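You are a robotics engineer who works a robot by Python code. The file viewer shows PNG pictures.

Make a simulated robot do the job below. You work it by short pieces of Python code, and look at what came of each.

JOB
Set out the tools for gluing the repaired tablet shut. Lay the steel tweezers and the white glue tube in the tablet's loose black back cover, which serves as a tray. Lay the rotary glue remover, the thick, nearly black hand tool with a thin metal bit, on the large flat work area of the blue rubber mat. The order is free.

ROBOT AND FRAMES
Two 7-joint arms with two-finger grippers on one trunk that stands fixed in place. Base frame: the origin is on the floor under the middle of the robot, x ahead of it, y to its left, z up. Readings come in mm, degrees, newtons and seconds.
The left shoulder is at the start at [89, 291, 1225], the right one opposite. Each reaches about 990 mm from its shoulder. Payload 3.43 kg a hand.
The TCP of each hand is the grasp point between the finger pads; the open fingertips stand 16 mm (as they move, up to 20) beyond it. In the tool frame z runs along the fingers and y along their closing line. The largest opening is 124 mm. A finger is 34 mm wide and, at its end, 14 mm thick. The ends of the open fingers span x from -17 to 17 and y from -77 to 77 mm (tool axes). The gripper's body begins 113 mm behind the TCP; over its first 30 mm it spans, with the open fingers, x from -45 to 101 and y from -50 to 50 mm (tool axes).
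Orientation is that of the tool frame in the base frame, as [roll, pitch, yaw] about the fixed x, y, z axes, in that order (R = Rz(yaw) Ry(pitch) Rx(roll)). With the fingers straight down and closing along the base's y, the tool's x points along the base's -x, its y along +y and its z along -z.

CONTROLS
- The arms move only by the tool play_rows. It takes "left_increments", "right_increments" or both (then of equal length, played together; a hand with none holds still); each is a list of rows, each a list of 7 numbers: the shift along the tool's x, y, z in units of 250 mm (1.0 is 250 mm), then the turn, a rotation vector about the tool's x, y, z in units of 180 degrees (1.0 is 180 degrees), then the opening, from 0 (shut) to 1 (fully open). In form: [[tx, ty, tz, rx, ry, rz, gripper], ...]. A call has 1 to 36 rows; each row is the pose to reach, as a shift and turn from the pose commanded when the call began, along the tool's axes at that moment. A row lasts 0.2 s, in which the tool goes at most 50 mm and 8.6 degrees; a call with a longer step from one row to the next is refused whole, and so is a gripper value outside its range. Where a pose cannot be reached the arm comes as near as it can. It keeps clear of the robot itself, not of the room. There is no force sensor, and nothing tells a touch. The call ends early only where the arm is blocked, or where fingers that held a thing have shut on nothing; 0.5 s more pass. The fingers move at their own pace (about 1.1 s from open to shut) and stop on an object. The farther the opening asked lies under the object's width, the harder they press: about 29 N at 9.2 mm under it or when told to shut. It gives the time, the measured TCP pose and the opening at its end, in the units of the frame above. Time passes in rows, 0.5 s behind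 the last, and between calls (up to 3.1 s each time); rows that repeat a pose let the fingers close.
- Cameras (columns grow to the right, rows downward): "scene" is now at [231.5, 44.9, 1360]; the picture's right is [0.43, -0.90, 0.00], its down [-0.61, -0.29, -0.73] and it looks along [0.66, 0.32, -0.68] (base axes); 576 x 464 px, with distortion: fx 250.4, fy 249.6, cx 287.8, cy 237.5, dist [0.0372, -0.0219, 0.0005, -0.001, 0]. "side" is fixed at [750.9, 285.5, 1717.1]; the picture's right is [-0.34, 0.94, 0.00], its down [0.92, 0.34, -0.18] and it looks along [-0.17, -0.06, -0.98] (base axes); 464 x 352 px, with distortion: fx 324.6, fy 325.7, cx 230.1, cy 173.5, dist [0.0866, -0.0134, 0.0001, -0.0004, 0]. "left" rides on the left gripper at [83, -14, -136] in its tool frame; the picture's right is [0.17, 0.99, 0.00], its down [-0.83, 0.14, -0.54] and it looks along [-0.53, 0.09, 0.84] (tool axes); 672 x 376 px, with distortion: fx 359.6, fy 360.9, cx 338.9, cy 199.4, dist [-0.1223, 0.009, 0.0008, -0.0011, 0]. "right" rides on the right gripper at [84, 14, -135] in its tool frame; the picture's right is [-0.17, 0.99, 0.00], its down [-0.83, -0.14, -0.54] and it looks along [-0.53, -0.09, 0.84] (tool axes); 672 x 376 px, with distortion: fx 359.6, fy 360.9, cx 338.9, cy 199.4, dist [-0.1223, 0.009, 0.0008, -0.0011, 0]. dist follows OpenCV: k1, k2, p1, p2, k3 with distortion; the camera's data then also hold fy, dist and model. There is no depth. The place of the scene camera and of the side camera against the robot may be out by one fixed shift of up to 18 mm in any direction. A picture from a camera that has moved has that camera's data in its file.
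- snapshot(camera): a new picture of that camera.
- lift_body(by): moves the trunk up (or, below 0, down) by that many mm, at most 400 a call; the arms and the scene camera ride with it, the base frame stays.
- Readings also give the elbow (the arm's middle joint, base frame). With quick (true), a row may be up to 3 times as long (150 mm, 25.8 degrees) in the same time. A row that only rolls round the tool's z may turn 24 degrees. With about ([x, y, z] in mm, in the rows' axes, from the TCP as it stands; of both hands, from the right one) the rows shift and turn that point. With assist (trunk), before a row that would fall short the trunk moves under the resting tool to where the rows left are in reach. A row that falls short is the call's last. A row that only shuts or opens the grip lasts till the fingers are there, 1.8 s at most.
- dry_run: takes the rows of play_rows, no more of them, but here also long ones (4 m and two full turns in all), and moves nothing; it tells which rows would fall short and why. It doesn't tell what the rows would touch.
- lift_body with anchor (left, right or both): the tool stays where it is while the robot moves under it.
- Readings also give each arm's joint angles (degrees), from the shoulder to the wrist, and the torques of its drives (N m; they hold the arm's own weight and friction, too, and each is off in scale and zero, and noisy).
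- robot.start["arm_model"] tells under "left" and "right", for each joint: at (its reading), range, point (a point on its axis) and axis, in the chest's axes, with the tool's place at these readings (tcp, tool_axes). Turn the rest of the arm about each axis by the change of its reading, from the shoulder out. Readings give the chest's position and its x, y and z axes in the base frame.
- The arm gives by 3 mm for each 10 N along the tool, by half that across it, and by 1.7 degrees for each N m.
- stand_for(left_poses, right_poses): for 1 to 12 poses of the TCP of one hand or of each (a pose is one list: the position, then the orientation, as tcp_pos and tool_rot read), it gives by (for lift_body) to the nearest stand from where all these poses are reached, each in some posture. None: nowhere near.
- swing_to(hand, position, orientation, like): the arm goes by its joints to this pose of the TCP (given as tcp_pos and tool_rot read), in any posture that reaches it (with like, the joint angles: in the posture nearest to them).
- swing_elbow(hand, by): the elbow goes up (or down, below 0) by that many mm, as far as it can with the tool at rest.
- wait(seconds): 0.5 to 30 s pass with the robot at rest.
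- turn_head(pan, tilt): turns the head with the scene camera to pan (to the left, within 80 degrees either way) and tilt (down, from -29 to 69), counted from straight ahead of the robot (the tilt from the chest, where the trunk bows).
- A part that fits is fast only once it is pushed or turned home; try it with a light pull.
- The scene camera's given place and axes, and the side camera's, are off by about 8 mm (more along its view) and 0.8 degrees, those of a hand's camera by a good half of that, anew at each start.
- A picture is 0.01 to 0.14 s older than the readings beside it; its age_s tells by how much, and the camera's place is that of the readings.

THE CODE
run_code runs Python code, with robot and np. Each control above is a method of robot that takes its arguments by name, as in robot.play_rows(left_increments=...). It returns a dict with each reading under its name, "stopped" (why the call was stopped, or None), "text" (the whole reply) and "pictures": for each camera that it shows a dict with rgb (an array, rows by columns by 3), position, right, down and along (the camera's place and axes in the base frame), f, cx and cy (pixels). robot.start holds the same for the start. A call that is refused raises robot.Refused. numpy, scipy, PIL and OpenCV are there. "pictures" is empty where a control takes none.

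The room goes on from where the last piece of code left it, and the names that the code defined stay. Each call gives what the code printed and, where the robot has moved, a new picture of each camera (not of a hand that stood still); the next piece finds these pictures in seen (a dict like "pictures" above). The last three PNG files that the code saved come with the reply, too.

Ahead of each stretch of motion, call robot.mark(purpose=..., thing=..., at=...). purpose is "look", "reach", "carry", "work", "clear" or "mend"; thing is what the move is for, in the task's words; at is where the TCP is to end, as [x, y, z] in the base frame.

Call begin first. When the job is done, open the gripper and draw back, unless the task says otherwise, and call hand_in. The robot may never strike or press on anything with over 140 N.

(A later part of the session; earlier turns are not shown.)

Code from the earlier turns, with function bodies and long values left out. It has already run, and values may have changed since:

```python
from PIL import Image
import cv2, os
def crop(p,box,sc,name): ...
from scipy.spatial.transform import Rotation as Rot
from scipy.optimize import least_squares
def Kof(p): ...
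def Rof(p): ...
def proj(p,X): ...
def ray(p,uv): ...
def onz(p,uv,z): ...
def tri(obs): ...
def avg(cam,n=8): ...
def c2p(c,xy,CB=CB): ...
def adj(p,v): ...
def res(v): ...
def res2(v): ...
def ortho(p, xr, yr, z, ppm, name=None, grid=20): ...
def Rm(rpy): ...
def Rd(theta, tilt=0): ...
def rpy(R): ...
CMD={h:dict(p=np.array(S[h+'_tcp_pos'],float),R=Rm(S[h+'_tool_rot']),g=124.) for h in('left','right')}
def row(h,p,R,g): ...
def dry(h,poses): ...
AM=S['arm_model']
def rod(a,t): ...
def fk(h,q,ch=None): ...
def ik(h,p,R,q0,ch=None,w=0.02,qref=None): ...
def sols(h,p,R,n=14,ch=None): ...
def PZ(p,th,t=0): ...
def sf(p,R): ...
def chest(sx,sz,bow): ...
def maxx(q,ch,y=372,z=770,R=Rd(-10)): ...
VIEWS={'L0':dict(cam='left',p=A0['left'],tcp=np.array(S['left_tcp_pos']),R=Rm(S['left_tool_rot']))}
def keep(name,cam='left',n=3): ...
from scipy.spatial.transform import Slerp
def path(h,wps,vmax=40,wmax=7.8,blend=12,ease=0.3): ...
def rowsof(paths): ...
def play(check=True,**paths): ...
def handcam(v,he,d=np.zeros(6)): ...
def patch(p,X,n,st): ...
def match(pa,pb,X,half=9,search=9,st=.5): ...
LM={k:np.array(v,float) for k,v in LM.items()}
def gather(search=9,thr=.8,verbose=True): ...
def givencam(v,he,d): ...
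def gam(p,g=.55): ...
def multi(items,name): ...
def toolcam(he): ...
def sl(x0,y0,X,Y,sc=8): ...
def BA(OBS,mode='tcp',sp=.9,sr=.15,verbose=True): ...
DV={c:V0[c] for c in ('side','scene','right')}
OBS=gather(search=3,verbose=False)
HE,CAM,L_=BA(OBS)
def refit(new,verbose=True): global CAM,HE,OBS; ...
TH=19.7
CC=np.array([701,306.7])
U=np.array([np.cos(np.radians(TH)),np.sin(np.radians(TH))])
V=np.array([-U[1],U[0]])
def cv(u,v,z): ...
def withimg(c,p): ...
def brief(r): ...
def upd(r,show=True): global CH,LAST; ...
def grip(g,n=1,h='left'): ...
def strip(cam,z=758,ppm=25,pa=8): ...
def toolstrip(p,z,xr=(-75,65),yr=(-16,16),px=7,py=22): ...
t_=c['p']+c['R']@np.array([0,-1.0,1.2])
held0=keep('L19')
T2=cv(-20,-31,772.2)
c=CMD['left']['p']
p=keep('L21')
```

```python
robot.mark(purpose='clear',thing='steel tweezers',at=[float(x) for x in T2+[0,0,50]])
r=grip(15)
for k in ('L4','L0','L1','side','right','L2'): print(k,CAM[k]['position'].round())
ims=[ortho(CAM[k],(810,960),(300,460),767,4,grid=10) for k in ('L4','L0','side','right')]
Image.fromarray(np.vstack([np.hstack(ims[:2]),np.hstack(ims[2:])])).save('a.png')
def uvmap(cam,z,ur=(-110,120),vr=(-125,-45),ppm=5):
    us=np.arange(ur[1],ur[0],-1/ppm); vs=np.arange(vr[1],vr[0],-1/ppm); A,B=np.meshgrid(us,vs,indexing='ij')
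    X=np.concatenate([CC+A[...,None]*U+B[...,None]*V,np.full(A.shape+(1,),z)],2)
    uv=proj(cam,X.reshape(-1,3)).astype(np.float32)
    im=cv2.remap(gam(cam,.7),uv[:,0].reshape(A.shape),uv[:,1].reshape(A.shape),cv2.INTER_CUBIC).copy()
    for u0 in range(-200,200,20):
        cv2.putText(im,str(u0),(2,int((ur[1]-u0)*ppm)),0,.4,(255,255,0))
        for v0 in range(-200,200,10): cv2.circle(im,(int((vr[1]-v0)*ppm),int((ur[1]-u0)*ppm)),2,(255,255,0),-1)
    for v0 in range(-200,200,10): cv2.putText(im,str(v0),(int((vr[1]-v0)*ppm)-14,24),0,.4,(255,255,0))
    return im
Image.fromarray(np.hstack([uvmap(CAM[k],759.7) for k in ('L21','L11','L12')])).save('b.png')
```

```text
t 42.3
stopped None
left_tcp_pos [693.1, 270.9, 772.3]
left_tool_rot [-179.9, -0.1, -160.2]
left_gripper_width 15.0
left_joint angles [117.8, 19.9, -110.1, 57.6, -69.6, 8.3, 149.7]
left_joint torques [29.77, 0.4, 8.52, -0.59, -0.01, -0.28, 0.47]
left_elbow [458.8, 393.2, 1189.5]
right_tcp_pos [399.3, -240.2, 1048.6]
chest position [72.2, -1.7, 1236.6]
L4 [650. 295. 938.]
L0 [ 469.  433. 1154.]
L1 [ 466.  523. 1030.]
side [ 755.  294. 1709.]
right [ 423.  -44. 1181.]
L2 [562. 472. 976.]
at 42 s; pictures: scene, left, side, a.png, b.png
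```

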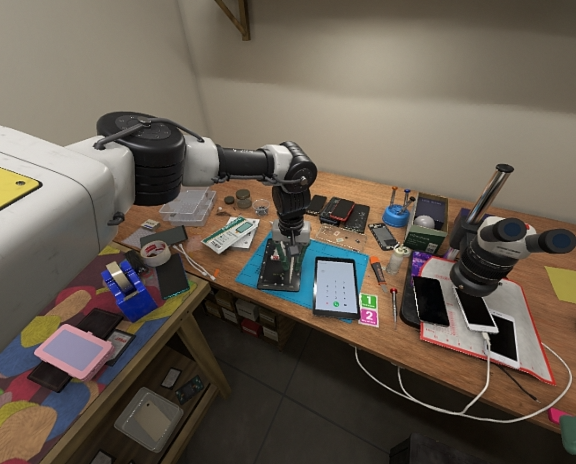

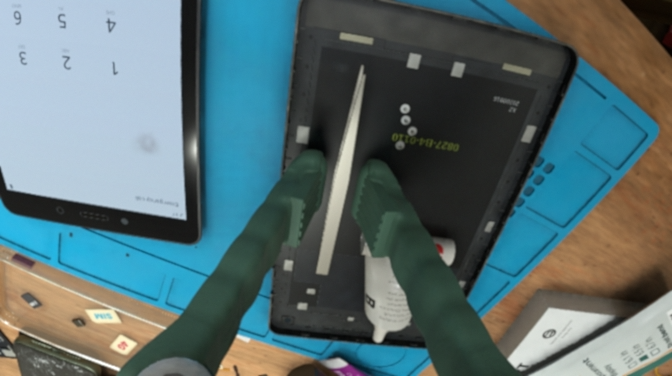

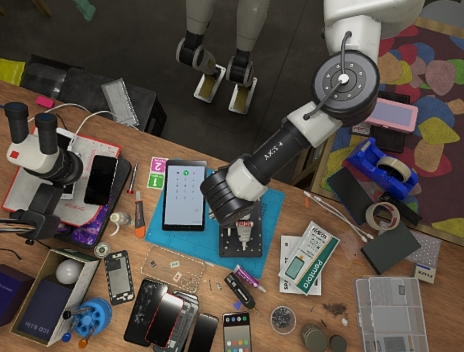

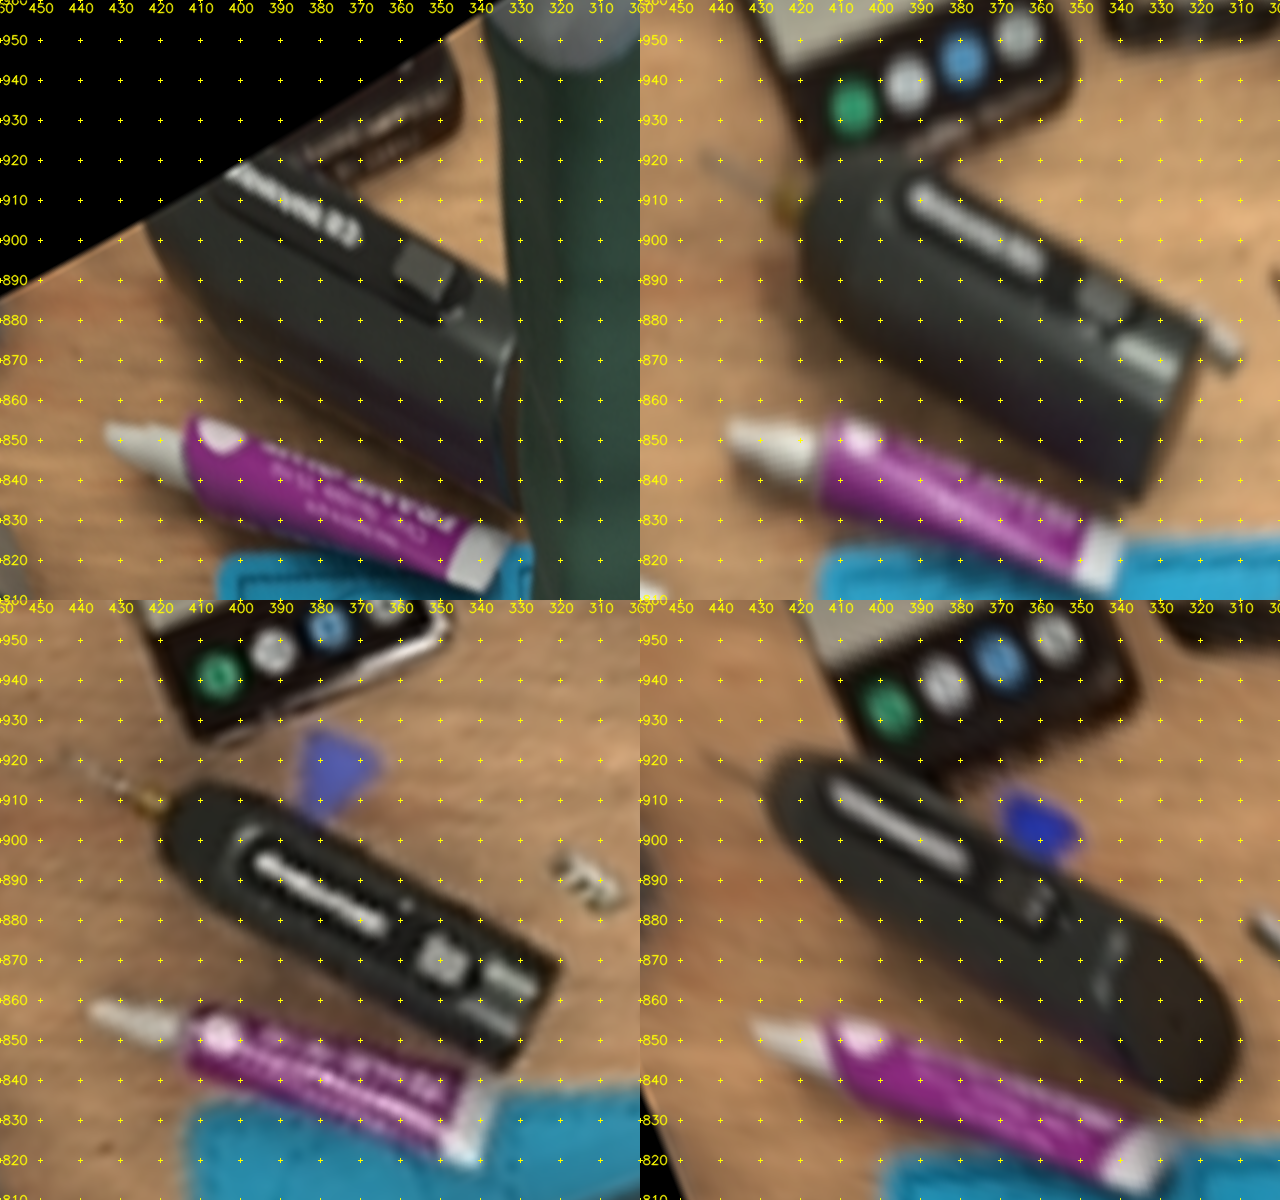

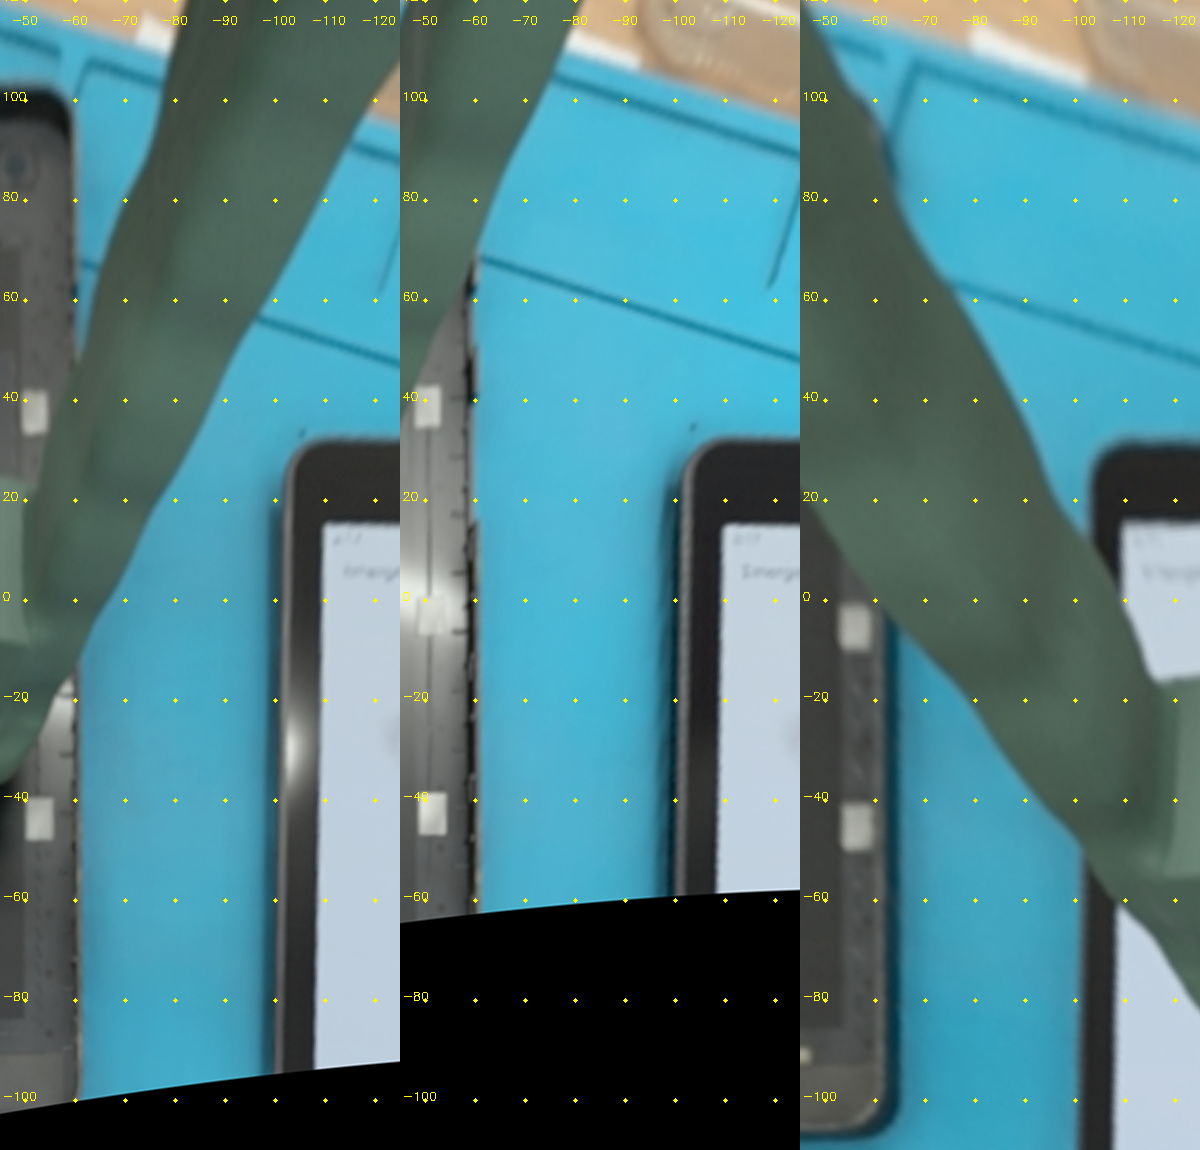

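```python
def selfmotion(p,R,q,ch=None,n=40,step=6):
    lo,hi=np.array(AM['left']['range']).T; out=[]
    q=np.array(q,float)
    for i in range(n):
        q3=q[2]+step; qp=q.copy()
        def f(x):
            pp,RR,_,_=fk('left',x,ch); return np.r_[pp-p,Rot.from_matrix(RR@R.T).as_rotvec()*300,(x[2]-q3)*1,(x-qp)*1e-3]
        s_=least_squares(f,np.clip(q,lo+.01,hi-.01),bounds=(lo,hi)); q=s_.x
        if np.linalg.norm(s_.fun[:7])>.5: break
        out.append((q.copy(),fk('left',q,ch)[2][3]))
    return out
q=np.array(LAST['left_joint angles'])
for P_,R_ in [((860,345,840),Rd(20,35)),((840,340,830),Rd(25,28))]:
    q1,e=ik('left',np.array(P_,float),R_,q,w=.01,qref=q); print(P_,q1.round(),e)
    for a,b in selfmotion(np.array(P_,float),R_,q1)[::2]: print('   ',a.round(),b.round())
GR=np.array([883.8,376.8,776.4])
for sx,sz,b in [(125,1026,55),(140,976,62),(160,926,70)]:
    ch=chest(sx,sz,b); print(sx,sz,b)
    for dz in (0,40):
        for q_ in sols('left',GR+[0,0,dz],Rd(60.8),12,ch): print('   ',dz,q_.round(),fk('left',q_,ch)[2][3].round())
```

```text
(860, 345, 840) [ 121.   21. -117.   55.  -48.  -15.  147.] 0.0009688570435421636
    [ 119.   22. -111.   54.  -50.  -18.  143.] [ 455.  408. 1198.]
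    [115.  24. -99.  53. -53. -25. 135.] [ 450.  417. 1176.]
    [110.  25. -87.  53. -55. -32. 127.] [ 444.  422. 1153.]
    [105.  25. -75.  52. -55. -39. 120.] [ 438.  424. 1130.]
    [100.  25. -63.  53. -55. -46. 111.] [ 431.  423. 1105.]
    [ 95.  23. -51.  53. -53. -53. 102.] [ 422.  419. 1080.]
    [ 90.  21. -39.  55. -48. -61.  90.] [ 412.  410. 1051.]
    [ 84.  18. -27.  58. -37. -68.  72.] [ 398.  392. 1018.]
    [ 77.   9. -15.  63.  -3. -74.  32.] [380. 344. 978.]
    [ 78.  -3.  -3.  58.  38. -68. -16.] [390. 270. 985.]
    [ 82.  -9.   9.  55.  49. -59. -35.] [ 402.  232. 1006.]
    [ 86. -14.  21.  53.  54. -51. -48.] [ 410.  207. 1028.]
    [ 89. -18.  33.  52.  55. -43. -58.] [ 417.  189. 1049.]
    [ 94. -21.  45.  52.  55. -35. -67.] [ 424.  175. 1071.]
    [ 98. -23.  57.  53.  54. -28. -75.] [ 430.  165. 1093.]
(840, 340, 830) [ 121.   18. -115.   50.  -55.   -9.  150.] 0.0004689552613297234
    [ 119.   19. -109.   49.  -57.  -13.  146.] [ 461.  387. 1196.]
    [115.  20. -97.  47. -61. -20. 139.] [ 458.  394. 1177.]
    [111.  21. -85.  46. -63. -28. 132.] [ 453.  398. 1157.]
    [107.  21. -73.  45. -64. -37. 125.] [ 448.  400. 1137.]
    [102.  21. -61.  45. -64. -45. 118.] [ 443.  400. 1116.]
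    [ 98.  20. -49.  46. -62. -54. 110.] [ 436.  397. 1094.]
    [ 93.  18. -37.  48. -59. -63. 100.] [ 427.  392. 1069.]
    [ 87.  16. -25.  52. -50. -72.  85.] [ 414.  380. 1038.]
    [ 78.   8. -13.  61.  -3. -81.  35.] [387. 334. 984.]
    [ 83.  -5.  -1.  51.  52. -70. -25.] [ 408.  254. 1011.]
    [ 87. -10.  11.  47.  60. -60. -39.] [ 418.  227. 1033.]
    [ 90. -14.  23.  46.  63. -51. -49.] [ 425.  209. 1054.]
    [ 94. -17.  35.  45.  64. -42. -57.] [ 431.  196. 1073.]
    [ 97. -19.  47.  45.  63. -33. -64.] [ 436.  186. 1092.]
    [101. -21.  59.  46.  62. -24. -72.] [ 441.  179. 1110.]
    [105. -22.  71.  48.  59. -16. -78.] [ 445.  173. 1130.]
    [109. -23.  83.  50.  56.  -9. -86.] [ 448.  170. 1150.]
    [114. -23.  95.  52.  51.  -3. -93.] [ 452.  169. 1171.]
    [ 118.  -22.  107.   54.   45.    3. -101.] [ 455.  172. 1192.]
    [ 122.  -21.  119.   56.   38.    8. -109.] [ 459.  178. 1214.]
125 1026 55
140 976 62
160 926 70
    0 [ 155.    7.    1.   27.   -1. -111.   55.] [543. 337. 923.]
    40 [ 162.    7.   -0.   17.   -0. -110.   54.] [541. 337. 973.]
at 42 s; pictures: none, as the robot has not moved
```

```python
robot.mark(purpose='reach',thing='rotary glue remover',at=[float(x) for x in GR])
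c=CMD['left']['p']
pl=path('left',[(c+[0,0,48],Rd(TH),15),((880,358,835),Rd(28,37),37)],vmax=36,blend=8)
pl=[(a,b,15 if a[2]<808 else 37) for a,b,_ in pl]
print([(a.round().tolist(),g) for a,b,g in pl])
r=play(left=pl)
if r: p=keep('L22')
```

```text
[([693.0, 271.0, 777.0], 15), ([693.0, 271.0, 792.0], 15), ([694.0, 272.0, 816.0], 37), ([720.0, 283.0, 822.0], 37), ([750.0, 297.0, 825.0], 37), ([780.0, 311.0, 827.0], 37), ([810.0, 325.0, 829.0], 37), ([839.0, 339.0, 832.0], 37), ([862.0, 350.0, 834.0], 37), ([876.0, 356.0, 835.0], 37), ([880.0, 358.0, 835.0], 37)]
t 45.2
stopped None
left_tcp_pos [879.7, 356.5, 834.2]
left_tool_rot [-179.9, 37.0, -152.1]
left_gripper_width 36.8
left_joint angles [118.1, 15.8, -113.7, 42.8, -50.7, -16.4, 148.2]
left_joint torques [31.64, 1.2, 6.6, -2.1, 0.66, -0.75, 0.39]
left_elbow [468.6, 366.4, 1188.3]
right_tcp_pos [399.2, -240.1, 1048.7]
chest position [72.2, -1.4, 1236.1]
left 3.2547369408374363
at 45 s; pictures: scene, left, side
```

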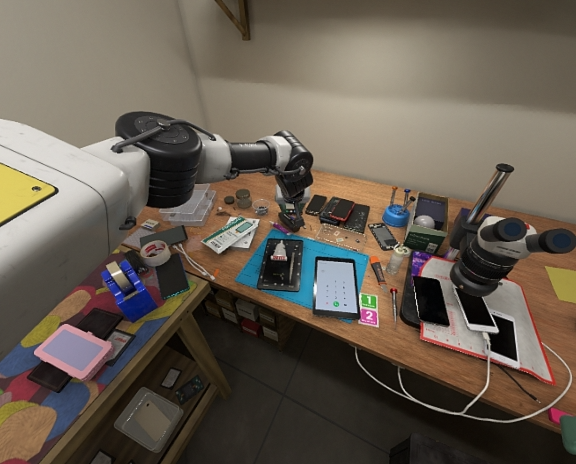

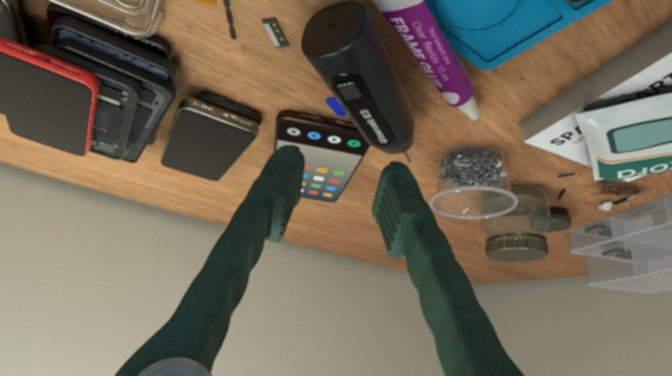

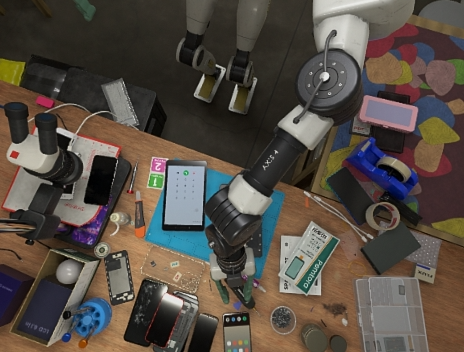

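```python
r=robot.lift_body(by=-140,anchor='left'); upd(r,show=False); print(r['text'])
crop(gam(VIEWS['L22']['p'],.6),(270,0,500,200),5.5,'a.png')
```

```text
t: 48.0
left_tcp_pos: [879.6, 357.6, 835.8]
left_tool_rot: [180.0, 37.0, -152.1]
left_gripper_width: 36.8
left_joint angles: [137.4, 23.4, -108.2, 60.4, -65.5, -19.1, 154.0]
left_joint torques: [30.59, -0.59, 8.54, -1.95, 0.7, -0.8, 0.33]
left_elbow: [476.4, 416.9, 1138.1]
right_tcp_pos: [400.0, -240.2, 911.5]
right_tool_rot: [-179.9, 0.0, 180.0]
right_gripper_width: 123.8
right_joint angles: [156.8, 41.9, -89.8, 143.7, -83.8, 27.9, -166.6]
right_joint torques: [17.34, -2.81, 8.32, -3.82, -0.12, 0.15, -0.11]
right_elbow: [386.1, -521.5, 1237.1]
trunk travel left (down, up): [-240.0, 351.0]
chest position: [99.1, 0.5, 1102.5]
chest axes: [[0.7837, 0.0, -0.6211], [0.0, 1.0, 0.0], [0.6211, 0.0, 0.7837]]
head pan, tilt: [25.6, 42.9]
at 48 s; pictures: scene, right, side, a.png
```

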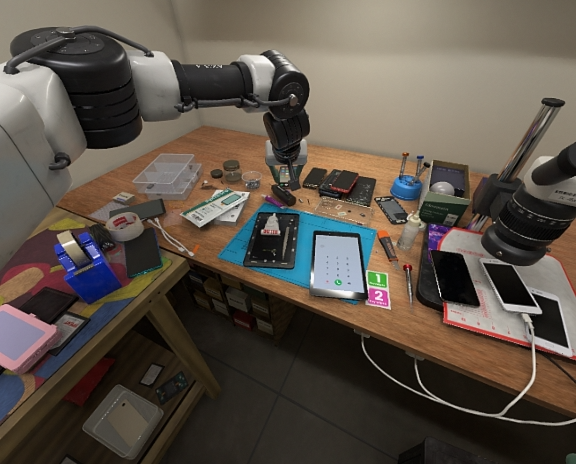

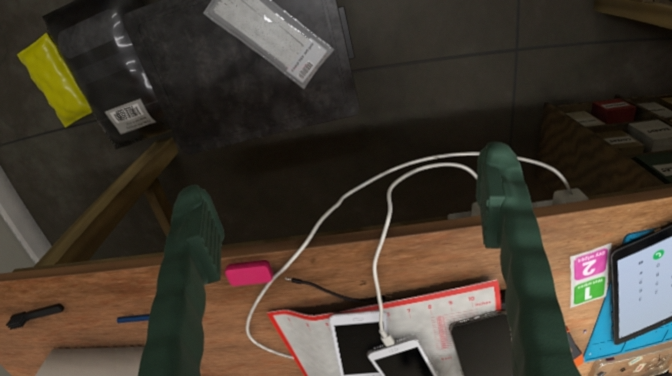

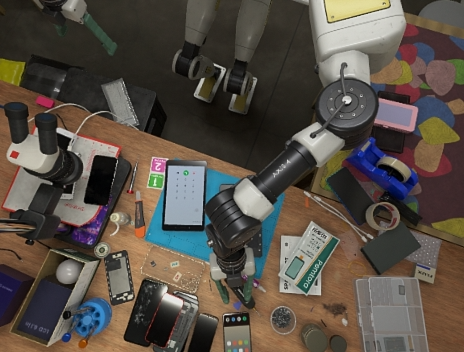

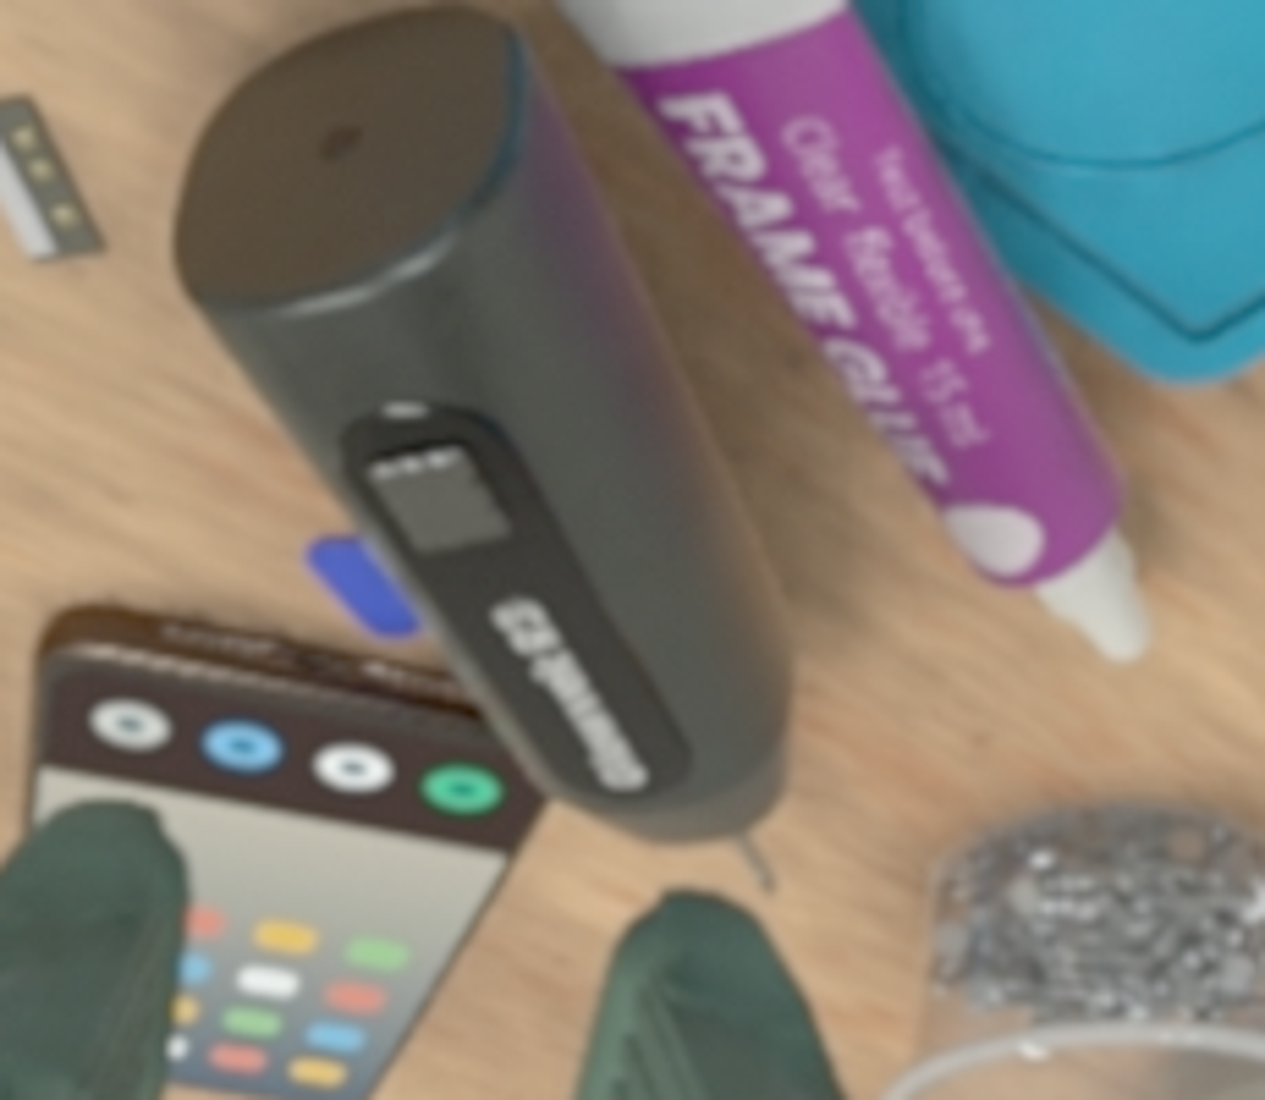

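```python
p=keep('L23')
for n,uv,z in [('ph1',(270+130/5.5,724/5.5),759),('ph2',(270+243/5.5,746/5.5),759),('mcF',(270+1195/5.5,335/5.5),753),('conn',(270+45/5.5,170/5.5),752)]: LM[n]=onz(handcam(VIEWS['L22'],HE),uv,z)
refit(['L22','L23'],verbose=False); print(DV['L22'],DV['L23'],[ (k,LM[k].round(1)) for k in('ph1','ph2','phg','mcF','conn','t_stick')])
ht=np.radians(60.8); W_=np.array([np.cos(ht),np.sin(ht),0]); M_=np.array([-np.sin(ht),np.cos(ht),0]); B0=np.array([856,327,751.])
def plane(cam,O,ax,ay,xr,yr,ppm,g=5,gm=.55):
    xs=np.arange(xr[1],xr[0],-1/ppm); ys=np.arange(yr[1],yr[0],-1/ppm); Bq,Aq=np.meshgrid(ys,xs,indexing='ij')
    X=O+Aq[...,None]*ax+Bq[...,None]*ay; uv=proj(cam,X.reshape(-1,3)).astype(np.float32)
    im=cv2.remap(gam(cam,gm),uv[:,0].reshape(Aq.shape),uv[:,1].reshape(Aq.shape),cv2.INTER_CUBIC).copy()
    for x0 in range(-200,200,g):
        if x0%(2*g)==0: cv2.putText(im,str(x0),(int((xr[1]-x0)*ppm)-8,12),0,.4,(255,255,0)); cv2.putText(im,str(x0),(2,int((yr[1]-x0)*ppm)+4),0,.4,(255,255,0))
        for y0 in range(-200,200,g): cv2.circle(im,(int((xr[1]-x0)*ppm),int((yr[1]-y0)*ppm)),1,(255,0,0) if x0*y0==0 else (255,255,0),-1)
    return im
Z_=np.array([0,0,1.])
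Image.fromarray(np.hstack([plane(CAM[k],B0,M_,Z_,(-25,25),(-8,42),10) for k in('L22','L11','right')])).save('a.png')
def Rg(th,phi,psi):
    # pitch phi about the closing line, then roll psi about the tool's long axis (fingers point away from the robot)
    return Rot.from_rotvec(-np.radians(psi)*np.array([np.cos(np.radians(th)),np.sin(np.radians(th)),0])).as_matrix()@Rd(th,phi)
print(Rg(60.8,0,10)[:,2])
FL=np.diag([-1.,-1,1])
for sx,sz,b in [(135,993,43),(148,937,46.5),(165,860,51)]:
    ch=chest(sx,sz,b); print(sx,sz,b)
    for phi,psi in [(0,0),(8,0),(0,4),(8,3),(15,0),(15,5),(0,8),(0,12),(10,12),(0,16)]:
        o=[]
        for qs,F_ in (([125,7,0,30,0,-105,55],np.eye(3)),([155,10,-140,30,-60,40,-10],FL)):
            q_,e=ik('left',GR+[0,0,25],Rg(60.8,phi,psi)@F_,np.array(qs,float),ch,w=.004); o.append(str(q_.round()) if e<.5 else '-')
        print('   ',phi,psi,*o)
```

```text
left 2.197529893531309
[-0.44224447  0.42602693  0.48633493  0.02985986 -0.15246488  0.07010071] [-0.58267097 -0.90640452 -0.26443968  0.03767226 -0.10180822 -0.02405209] [('ph1', array([961.4, 364.8, 759.2])), ('ph2', array([954.4, 377.8, 759.1])), ('phg', array([942.9, 407.8, 759. ])), ('mcF', array([829.2, 407.5, 753.2])), ('conn', array([888.8, 312.5, 750.5])), ('t_stick', array([896.6, 290. , 751.1]))]
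[ 0.15158133 -0.08471594 -0.98480775]
135 993 43
    0 0 - -
    8 0 [ 125.    6.   -5.   25.   -5. -103.   61.] -
    0 4 [129.   7.   3.  16.  -1. -99.  54.] -
    8 3 [ 121.    7.   -0.   34.  -12. -105.   66.] -
    15 0 [ 119.    7.   -7.   37.  -15. -105.   71.] -
    15 5 [ 114.    7.  -12.   47.   12. -106.   49.] -
    0 8 [ 122.    7.   10.   31.  -14. -104.   65.] -
    0 12 [ 118.    6.    5.   40.   15. -106.   40.] -
    10 12 [ 111.    7.   -3.   53.   14. -106.   45.] [ 150.   11. -137.   29.  -67.   38.   -3.]
    0 16 [ 114.    5.    7.   47.   16. -106.   38.] [ 150.   13. -143.   28.  -57.   53.    1.]
148 937 46.5
    0 0 - -
    8 0 [ 130.    6.   -4.   32.   -4. -111.   59.] -
    0 4 [ 132.    7.    5.   26.   -6. -109.   59.] -
    8 3 [ 127.    7.   -8.   39.   10. -112.   47.] -
    15 0 [ 125.    7.  -14.   42.    7. -112.   51.] -
    15 5 [ 121.    8.  -11.   51.    7. -113.   53.] -
    0 8 [ 127.    7.    1.   37.   12. -112.   43.] -
    0 12 [ 124.    6.    5.   45.   11. -113.   44.] -
    10 12 [ 118.    7.   -3.   56.    8. -112.   50.] [ 160.   11. -138.   32.  -71.   40.   -4.]
    0 16 [ 120.    6.    7.   51.   11. -113.   43.] [ 159.   13. -144.   30.  -62.   55.   -1.]
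165 860 51
    0 0 - -
    8 0 [ 145.    7.    6.   23.  -31. -115.   82.] -
    0 4 [ 144.    7.    9.   24.  -16. -115.   68.] -
    8 3 [ 145.    7.   12.   21.  -46. -115.   96.] -
    15 0 [ 146.    7.    7.   20.  -53. -115.  103.] -
    15 5 - -
    0 8 [ 145.    6.  -12.   21.   43. -115.   16.] -
    0 12 [ 146.    6.  -15.   19.   58. -115.    1.] -
    10 12 - -
    0 16 - -
at 48 s; pictures: a.png
```

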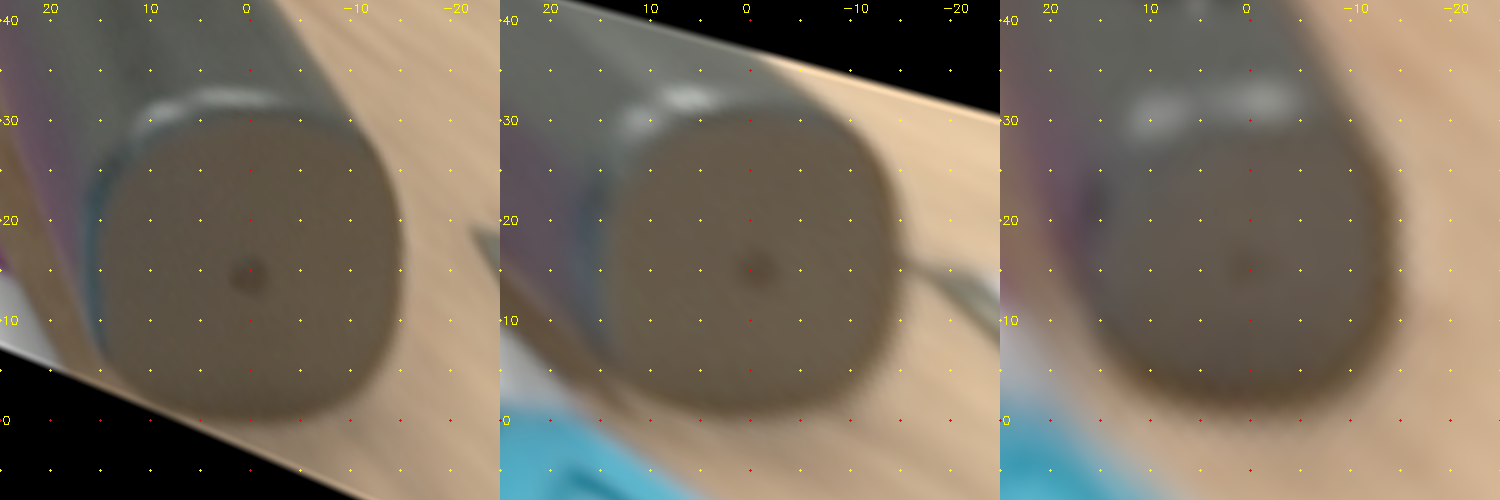

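```python
q=np.array(LAST['left_joint angles']); c=CMD['left']
sm=selfmotion(c['p'],c['R'],q,step=3,n=45)
for a,b in sm[20:40:2]: print(a.round(),b.round())
zmin=min(b[2] for a,b in sm); by=float(zmin+2-LAST['left_elbow'][2]); print(by)
try:
    r=robot.swing_elbow(hand='left',by=by); upd(r,show=False); print(r['text'])
except robot.Refused as ex: print('refused',ex)
```

```text
[112.  22. -45.  55. -77. -63. 123.] [ 472.  413. 1008.]
[110.  21. -39.  55. -76. -67. 119.] [470. 409. 995.]
[107.  19. -33.  56. -74. -72. 114.] [468. 403. 981.]
[105.  18. -27.  57. -72. -77. 109.] [465. 397. 966.]
[102.  16. -21.  59. -67. -81. 100.] [461. 389. 949.]
[ 97.  14. -15.  64. -54. -87.  85.] [451. 378. 921.]
-214.6753951974564
t: 51.3
left_tcp_pos: [880.1, 357.5, 835.7]
left_tool_rot: [-179.9, 36.8, -152.1]
left_gripper_width: 36.8
left_joint angles: [98.0, 14.4, -15.4, 63.0, -57.7, -86.2, 88.3]
left_joint torques: [29.27, 2.9, 4.81, 8.8, 0.96, -0.13, 0.44]
left_elbow: [453.7, 378.0, 928.1]
right_tcp_pos: [400.0, -240.2, 911.4]
right_tool_rot: [-179.9, 0.0, 180.0]
right_gripper_width: 123.8
right_joint angles: [157.0, 41.9, -89.6, 143.7, -83.9, 28.1, -166.6]
right_joint torques: [15.83, -3.59, 7.68, -3.3, 0.0, -0.12, 0.0]
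right_elbow: [385.2, -522.5, 1238.4]
trunk travel left (down, up): [-240.0, 351.0]
chest position: [100.0, -0.9, 1102.5]
chest axes: [[0.7831, 0.0, -0.6219], [0.0, 1.0, 0.0], [0.6219, 0.0, 0.7831]]
head pan, tilt: [25.6, 42.9]
at 51 s; pictures: scene, side
```

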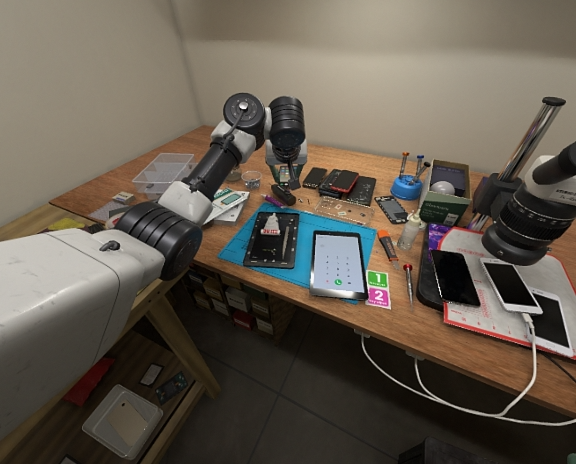

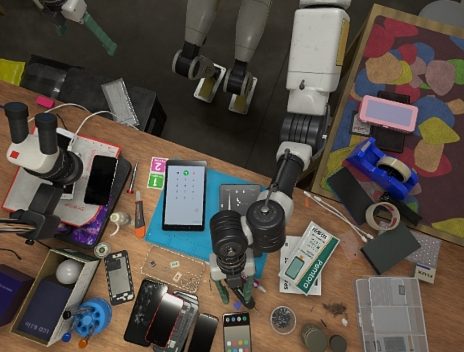

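```python
q=np.array(LAST['left_joint angles'])
for phi,psi in [(18,8),(14,6),(12,4),(10,4),(8,4),(10,2),(5,4)]:
    Rr=Rg(60.8,phi,psi); pl=path('left',[(GR+[-3,-3,45],Rr,37),(GR,Rr,37)],vmax=25,wmax=7)
    t=robot.dry_run(**rowsof({'left':pl}))['text']
    q1,e=ik('left',GR,Rr,q,w=.004,qref=q); print(phi,psi,t[:200],q1.round(),round(e,1))
```

```text
18 8 every row is in reach [105.  10. -10.  37. -37. -86.  96.] 0.0
14 6 every row is in reach [110.   9.  -8.  28. -32. -86.  89.] 0.0
12 4 every row is in reach [114.   8.  -8.  20. -23. -85.  80.] 0.0
10 4 every row is in reach [115.   7.  -6.  16. -17. -84.  73.] 0.0
8 4 every row is in reach [118.   5.  -4.  10.  -0. -82.  57.] 0.2
10 2 every row is in reach [118.   5.  -7.  10.  -0. -82.  58.] 2.1
5 4 left hand would fall short: row 10, 11, 12 (row 10: the arm is stretched; short by 17.0 mm and 0.0 degrees; the last pose is in reach with the trunk moved by -50.0 mm; with assist the robot looks for  [118.   6.  -1.  10.   0. -83.  55.] 5.7
at 51 s; pictures: scene, side
```

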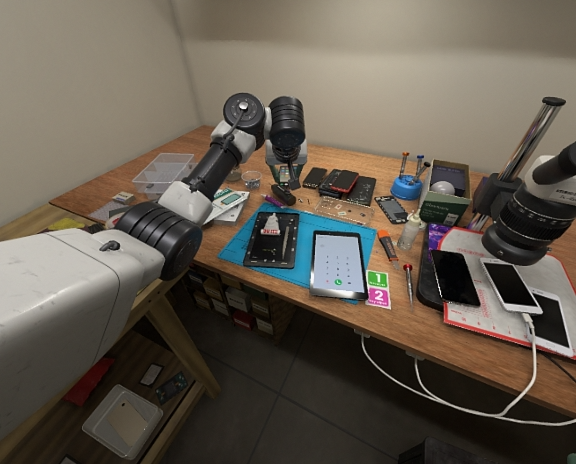

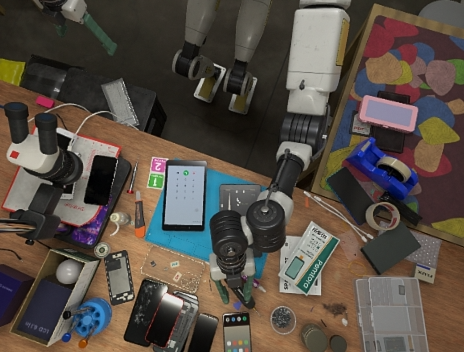

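```python
def tcp_for(center,Rr,ext=19.2-7.3): return np.array(center)-Rr[:,2]*ext
for phi,psi,u0 in [(13,4.5,-20),(13,4.5,-35),(16,3,-20),(16,3,-35)]:
    Rr=Rg(60.8,phi,psi); G=tcp_for(B0+59*W_+16*Z_,Rr); Rp=Rg(19.4,phi,0); Pp=tcp_for(cv(u0,-81,770.5),Rp)
    poses=[(G+[0,0,45],Rr),(G,Rr),(G+[0,0,40],Rr),((G+Pp)/2+[10,-20,40],Rg(40,phi,2)),(Pp+[0,0,30],Rp),(Pp,Rp),(Pp+[0,0,60],Rp)]
    print(phi,psi,u0); dry('left',poses); q1=q.copy(); prev=(CMD['left']['p'],CMD['left']['R'])
    for p_,R_ in poses:
        sl_=Slerp([0,1],Rot.from_matrix([prev[1],R_]))
        for f_ in np.linspace(0,1,6)[1:]: q1,e=ik('left',prev[0]+(p_-prev[0])*f_,sl_(f_).as_matrix(),q1,w=.004,qref=q1.copy())
        prev=(p_,R_); print('   ',q1.round(),round(e,1),fk('left',q1)[2][3].round())
```

```text
13 4.5 -20
left hand would fall short: row 5, 6, 7 (row 5: joint 6 at its end (1 is at the shoulder); short by 95.0 mm and 17.0 degrees; another posture of the arm reaches the last pose; with assist the robot looks for a place from which the rows are in reach)
    [115.   9.  -6.  24. -33. -90.  88.] 0.0 [ 494.  344. 1034.]
    [113.   9.  -9.  22. -30. -85.  86.] 0.0 [ 491.  343. 1017.]
    [115.   9.  -7.  24. -32. -89.  88.] 0.0 [ 494.  344. 1031.]
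    [  95.   -4.    8.   66.  -39. -115.   73.] 0.0 [453. 269. 903.]
    [  77.   -1.  -11.   94.   -0. -115.   30.] 45.6 [378. 278. 807.]
    [  75.   -1.  -12.   94.   -0. -115.   30.] 28.5 [370. 279. 800.]
    [  79.   -1.  -11.   94.   -0. -115.   29.] 62.3 [387. 277. 816.]
13 4.5 -35
left hand would fall short: row 5, 6, 7 (row 5: joint 6 at its end (1 is at the shoulder); short by 111.0 mm and 19.0 degrees; another posture of the arm reaches the last pose; with assist the robot looks for a place from which the rows are in reach)
    [115.   9.  -6.  24. -33. -90.  88.] 0.0 [ 494.  344. 1034.]
    [113.   9.  -9.  22. -30. -85.  86.] 0.0 [ 491.  343. 1017.]
    [115.   9.  -7.  24. -32. -89.  88.] 0.0 [ 494.  344. 1031.]
    [  92.   -3.    3.   70.  -26. -115.   63.] 0.0 [445. 274. 889.]
    [  74.   -1.  -12.   98.   -0. -115.   30.] 52.7 [367. 279. 797.]
    [  73.   -1.  -13.   97.   -0. -115.   31.] 35.3 [359. 280. 790.]
    [  76.   -1.  -12.   98.   -0. -115.   30.] 69.5 [376. 277. 805.]
16 3 -20
left hand would fall short: row 5, 6, 7 (row 5: joint 6 at its end (1 is at the shoulder); short by 84.0 mm and 16.0 degrees; another posture of the arm reaches the last pose; with assist the robot looks for a place from which the rows are in reach)
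    [115.   8. -10.  26. -33. -90.  89.] 0.0 [ 494.  339. 1030.]
    [112.   8. -13.  24. -30. -85.  88.] 0.0 [ 491.  338. 1013.]
    [114.   8. -10.  26. -32. -90.  89.] 0.0 [ 494.  339. 1027.]
    [  94.   -4.    9.   67.  -46. -115.   79.] 0.0 [450. 266. 899.]
    [  76.    0.  -13.   97.   -0. -115.   31.] 37.0 [373. 285. 802.]
    [  74.    0.  -14.   97.   -0. -115.   31.] 19.9 [365. 286. 795.]
    [  77.    0.  -13.   97.   -0. -115.   30.] 53.6 [382. 284. 810.]
16 3 -35
left hand would fall short: row 5, 6, 7 (row 5: joint 6 at its end (1 is at the shoulder); short by 101.0 mm and 17.0 degrees; another posture of the arm reaches the last pose; with assist the robot looks for a place from which the rows are in reach)
    [115.   8. -10.  26. -33. -90.  89.] 0.0 [ 494.  339. 1030.]
    [112.   8. -13.  24. -30. -85.  88.] 0.0 [ 491.  338. 1013.]
    [114.   8. -10.  26. -32. -90.  89.] 0.0 [ 494.  339. 1027.]
    [  92.   -3.    5.   72.  -36. -115.   71.] 0.0 [442. 269. 885.]
    [  73.    0.  -14.  100.   -0. -115.   32.] 43.9 [362. 286. 793.]
    [  72.    1.  -14.   99.   -0. -115.   32.] 26.6 [354. 287. 786.]
    [  75.    0.  -13.  101.   -0. -115.   31.] 60.7 [371. 284. 800.]
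at 51 s; pictures: scene, side
```

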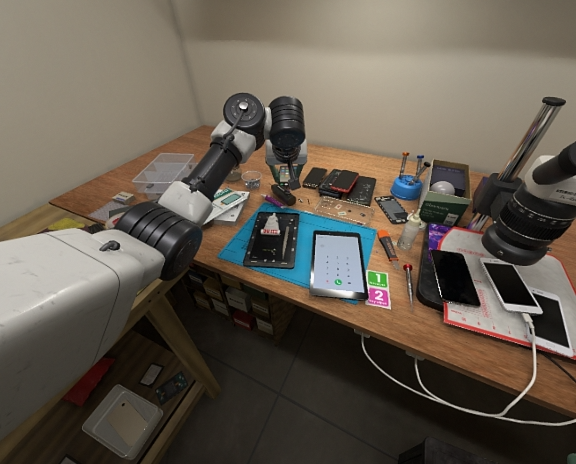

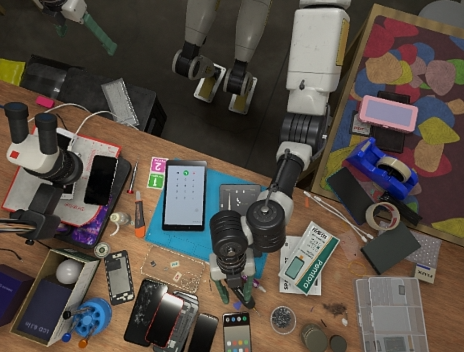

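```python
PHI=13; Rr=Rg(60.8,PHI,4.5); G3=tcp_for(B0+59*W_+16.3*Z_,Rr); print(G3)
robot.mark(purpose='reach',thing='rotary glue remover',at=[float(x) for x in G3])
up=Rot.from_rotvec(-np.radians(4.5)*W_).apply(Z_)
r=play(left=path('left',[(G3+up*38,Rr,37)],vmax=25,wmax=7.5))
p=keep('L24'); refit(['L24'],verbose=False)
print(DV['L24'],VIEWS['L24']['tcp']+DV['L24'][:3],CMD['left']['p'],sum('L24' in o for o in OBS.values()))
Image.fromarray(np.hstack([plane(CAM['L24'],B0+zz*Z_,M_,W_,(-45,60),(-15,140),6.5,g=5,gm=.7) for zz in (16,7)])).save('a.png')
```

```text
[882.68363334 376.60948441 778.85926024]
t 53.6
stopped None
left_tcp_pos [879.3, 377.7, 817.1]
left_tool_rot [-175.7, 13.0, -118.0]
left_gripper_width 36.8
left_joint angles [114.3, 8.6, -6.2, 25.2, -33.4, -90.1, 88.9]
left_joint torques [32.97, 1.24, 2.27, 10.36, 0.28, -0.05, 0.39]
left_elbow [492.5, 346.5, 1025.4]
right_tcp_pos [400.1, -240.2, 911.2]
chest position [100.1, -0.9, 1102.5]
left 3.6761155873917484
[ 0.6382399  -1.39036137 -0.41237375  0.01583919  0.01728343 -0.34123177] [879.9382399  376.30963863 816.68762625] [880.08106362 378.06401147 816.74211893] 9
at 54 s; pictures: scene, left, side, a.png
```

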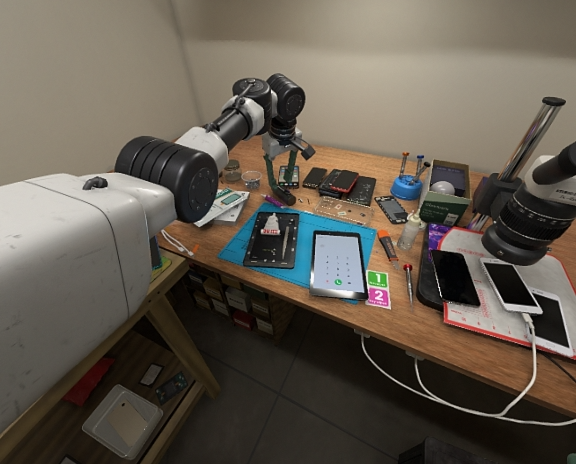

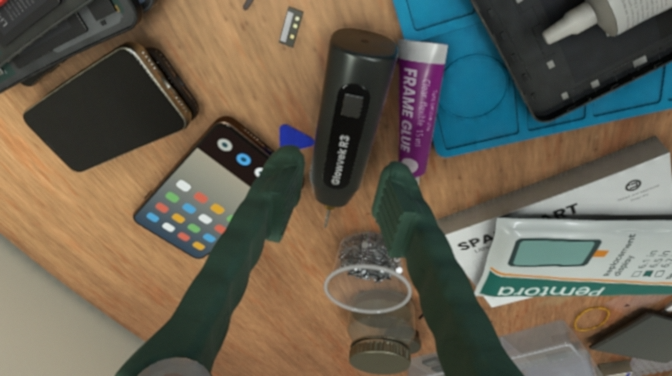

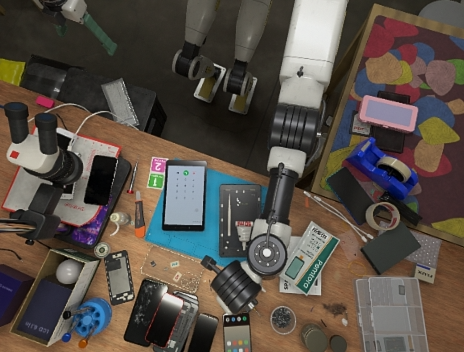

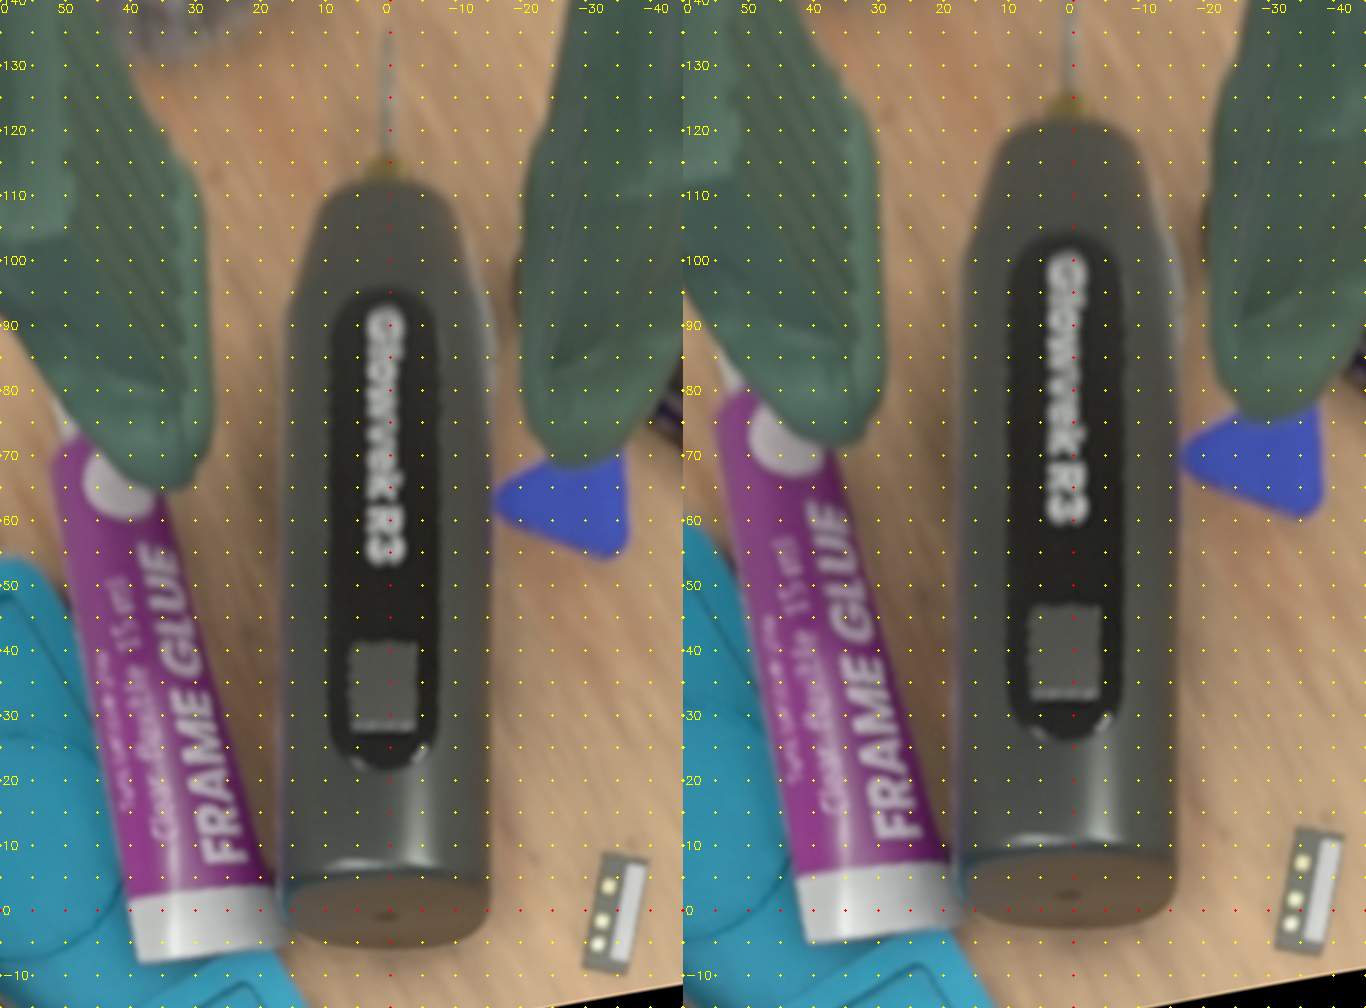

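```python
G3=G3+4.5*W_+0.6*M_+0.6*Z_
r=play(left=path('left',[(G3+up*24,Rr,37),(G3,Rr,37)],vmax=12,blend=3))
p=keep('L25'); refit(['L25'],verbose=False)
act=VIEWS['L25']['tcp']+DV['L25'][:3]; d=act+Rr[:,2]*11.9-B0; print(DV['L25'],act,d@W_,d@M_,d[2])
crop(gam(p,.7),(230,20,470,290),4.2,'a.png')
```

```text
t 54.8
stopped None
left_tcp_pos [883.1, 380.4, 779.6]
left_tool_rot [-175.7, 13.0, -118.0]
left_gripper_width 36.8
left_joint angles [113.5, 8.5, -9.2, 20.8, -28.1, -84.3, 85.0]
left_joint torques [32.9, 1.66, 1.51, 10.02, 0.32, -0.11, 0.38]
left_elbow [492.9, 342.2, 1022.9]
right_tcp_pos [400.1, -240.2, 911.3]
chest position [100.1, -0.9, 1102.5]
left 2.9186090679908325
[ 0.36865734 -1.30312331  0.27990641  0.03171268 -0.01129827  0.03342127] [883.46865734 379.09687669 779.87990641] 61.554281171732065 0.5282335709374807 17.320646168181725
at 55 s; pictures: scene, left, side, a.png
```

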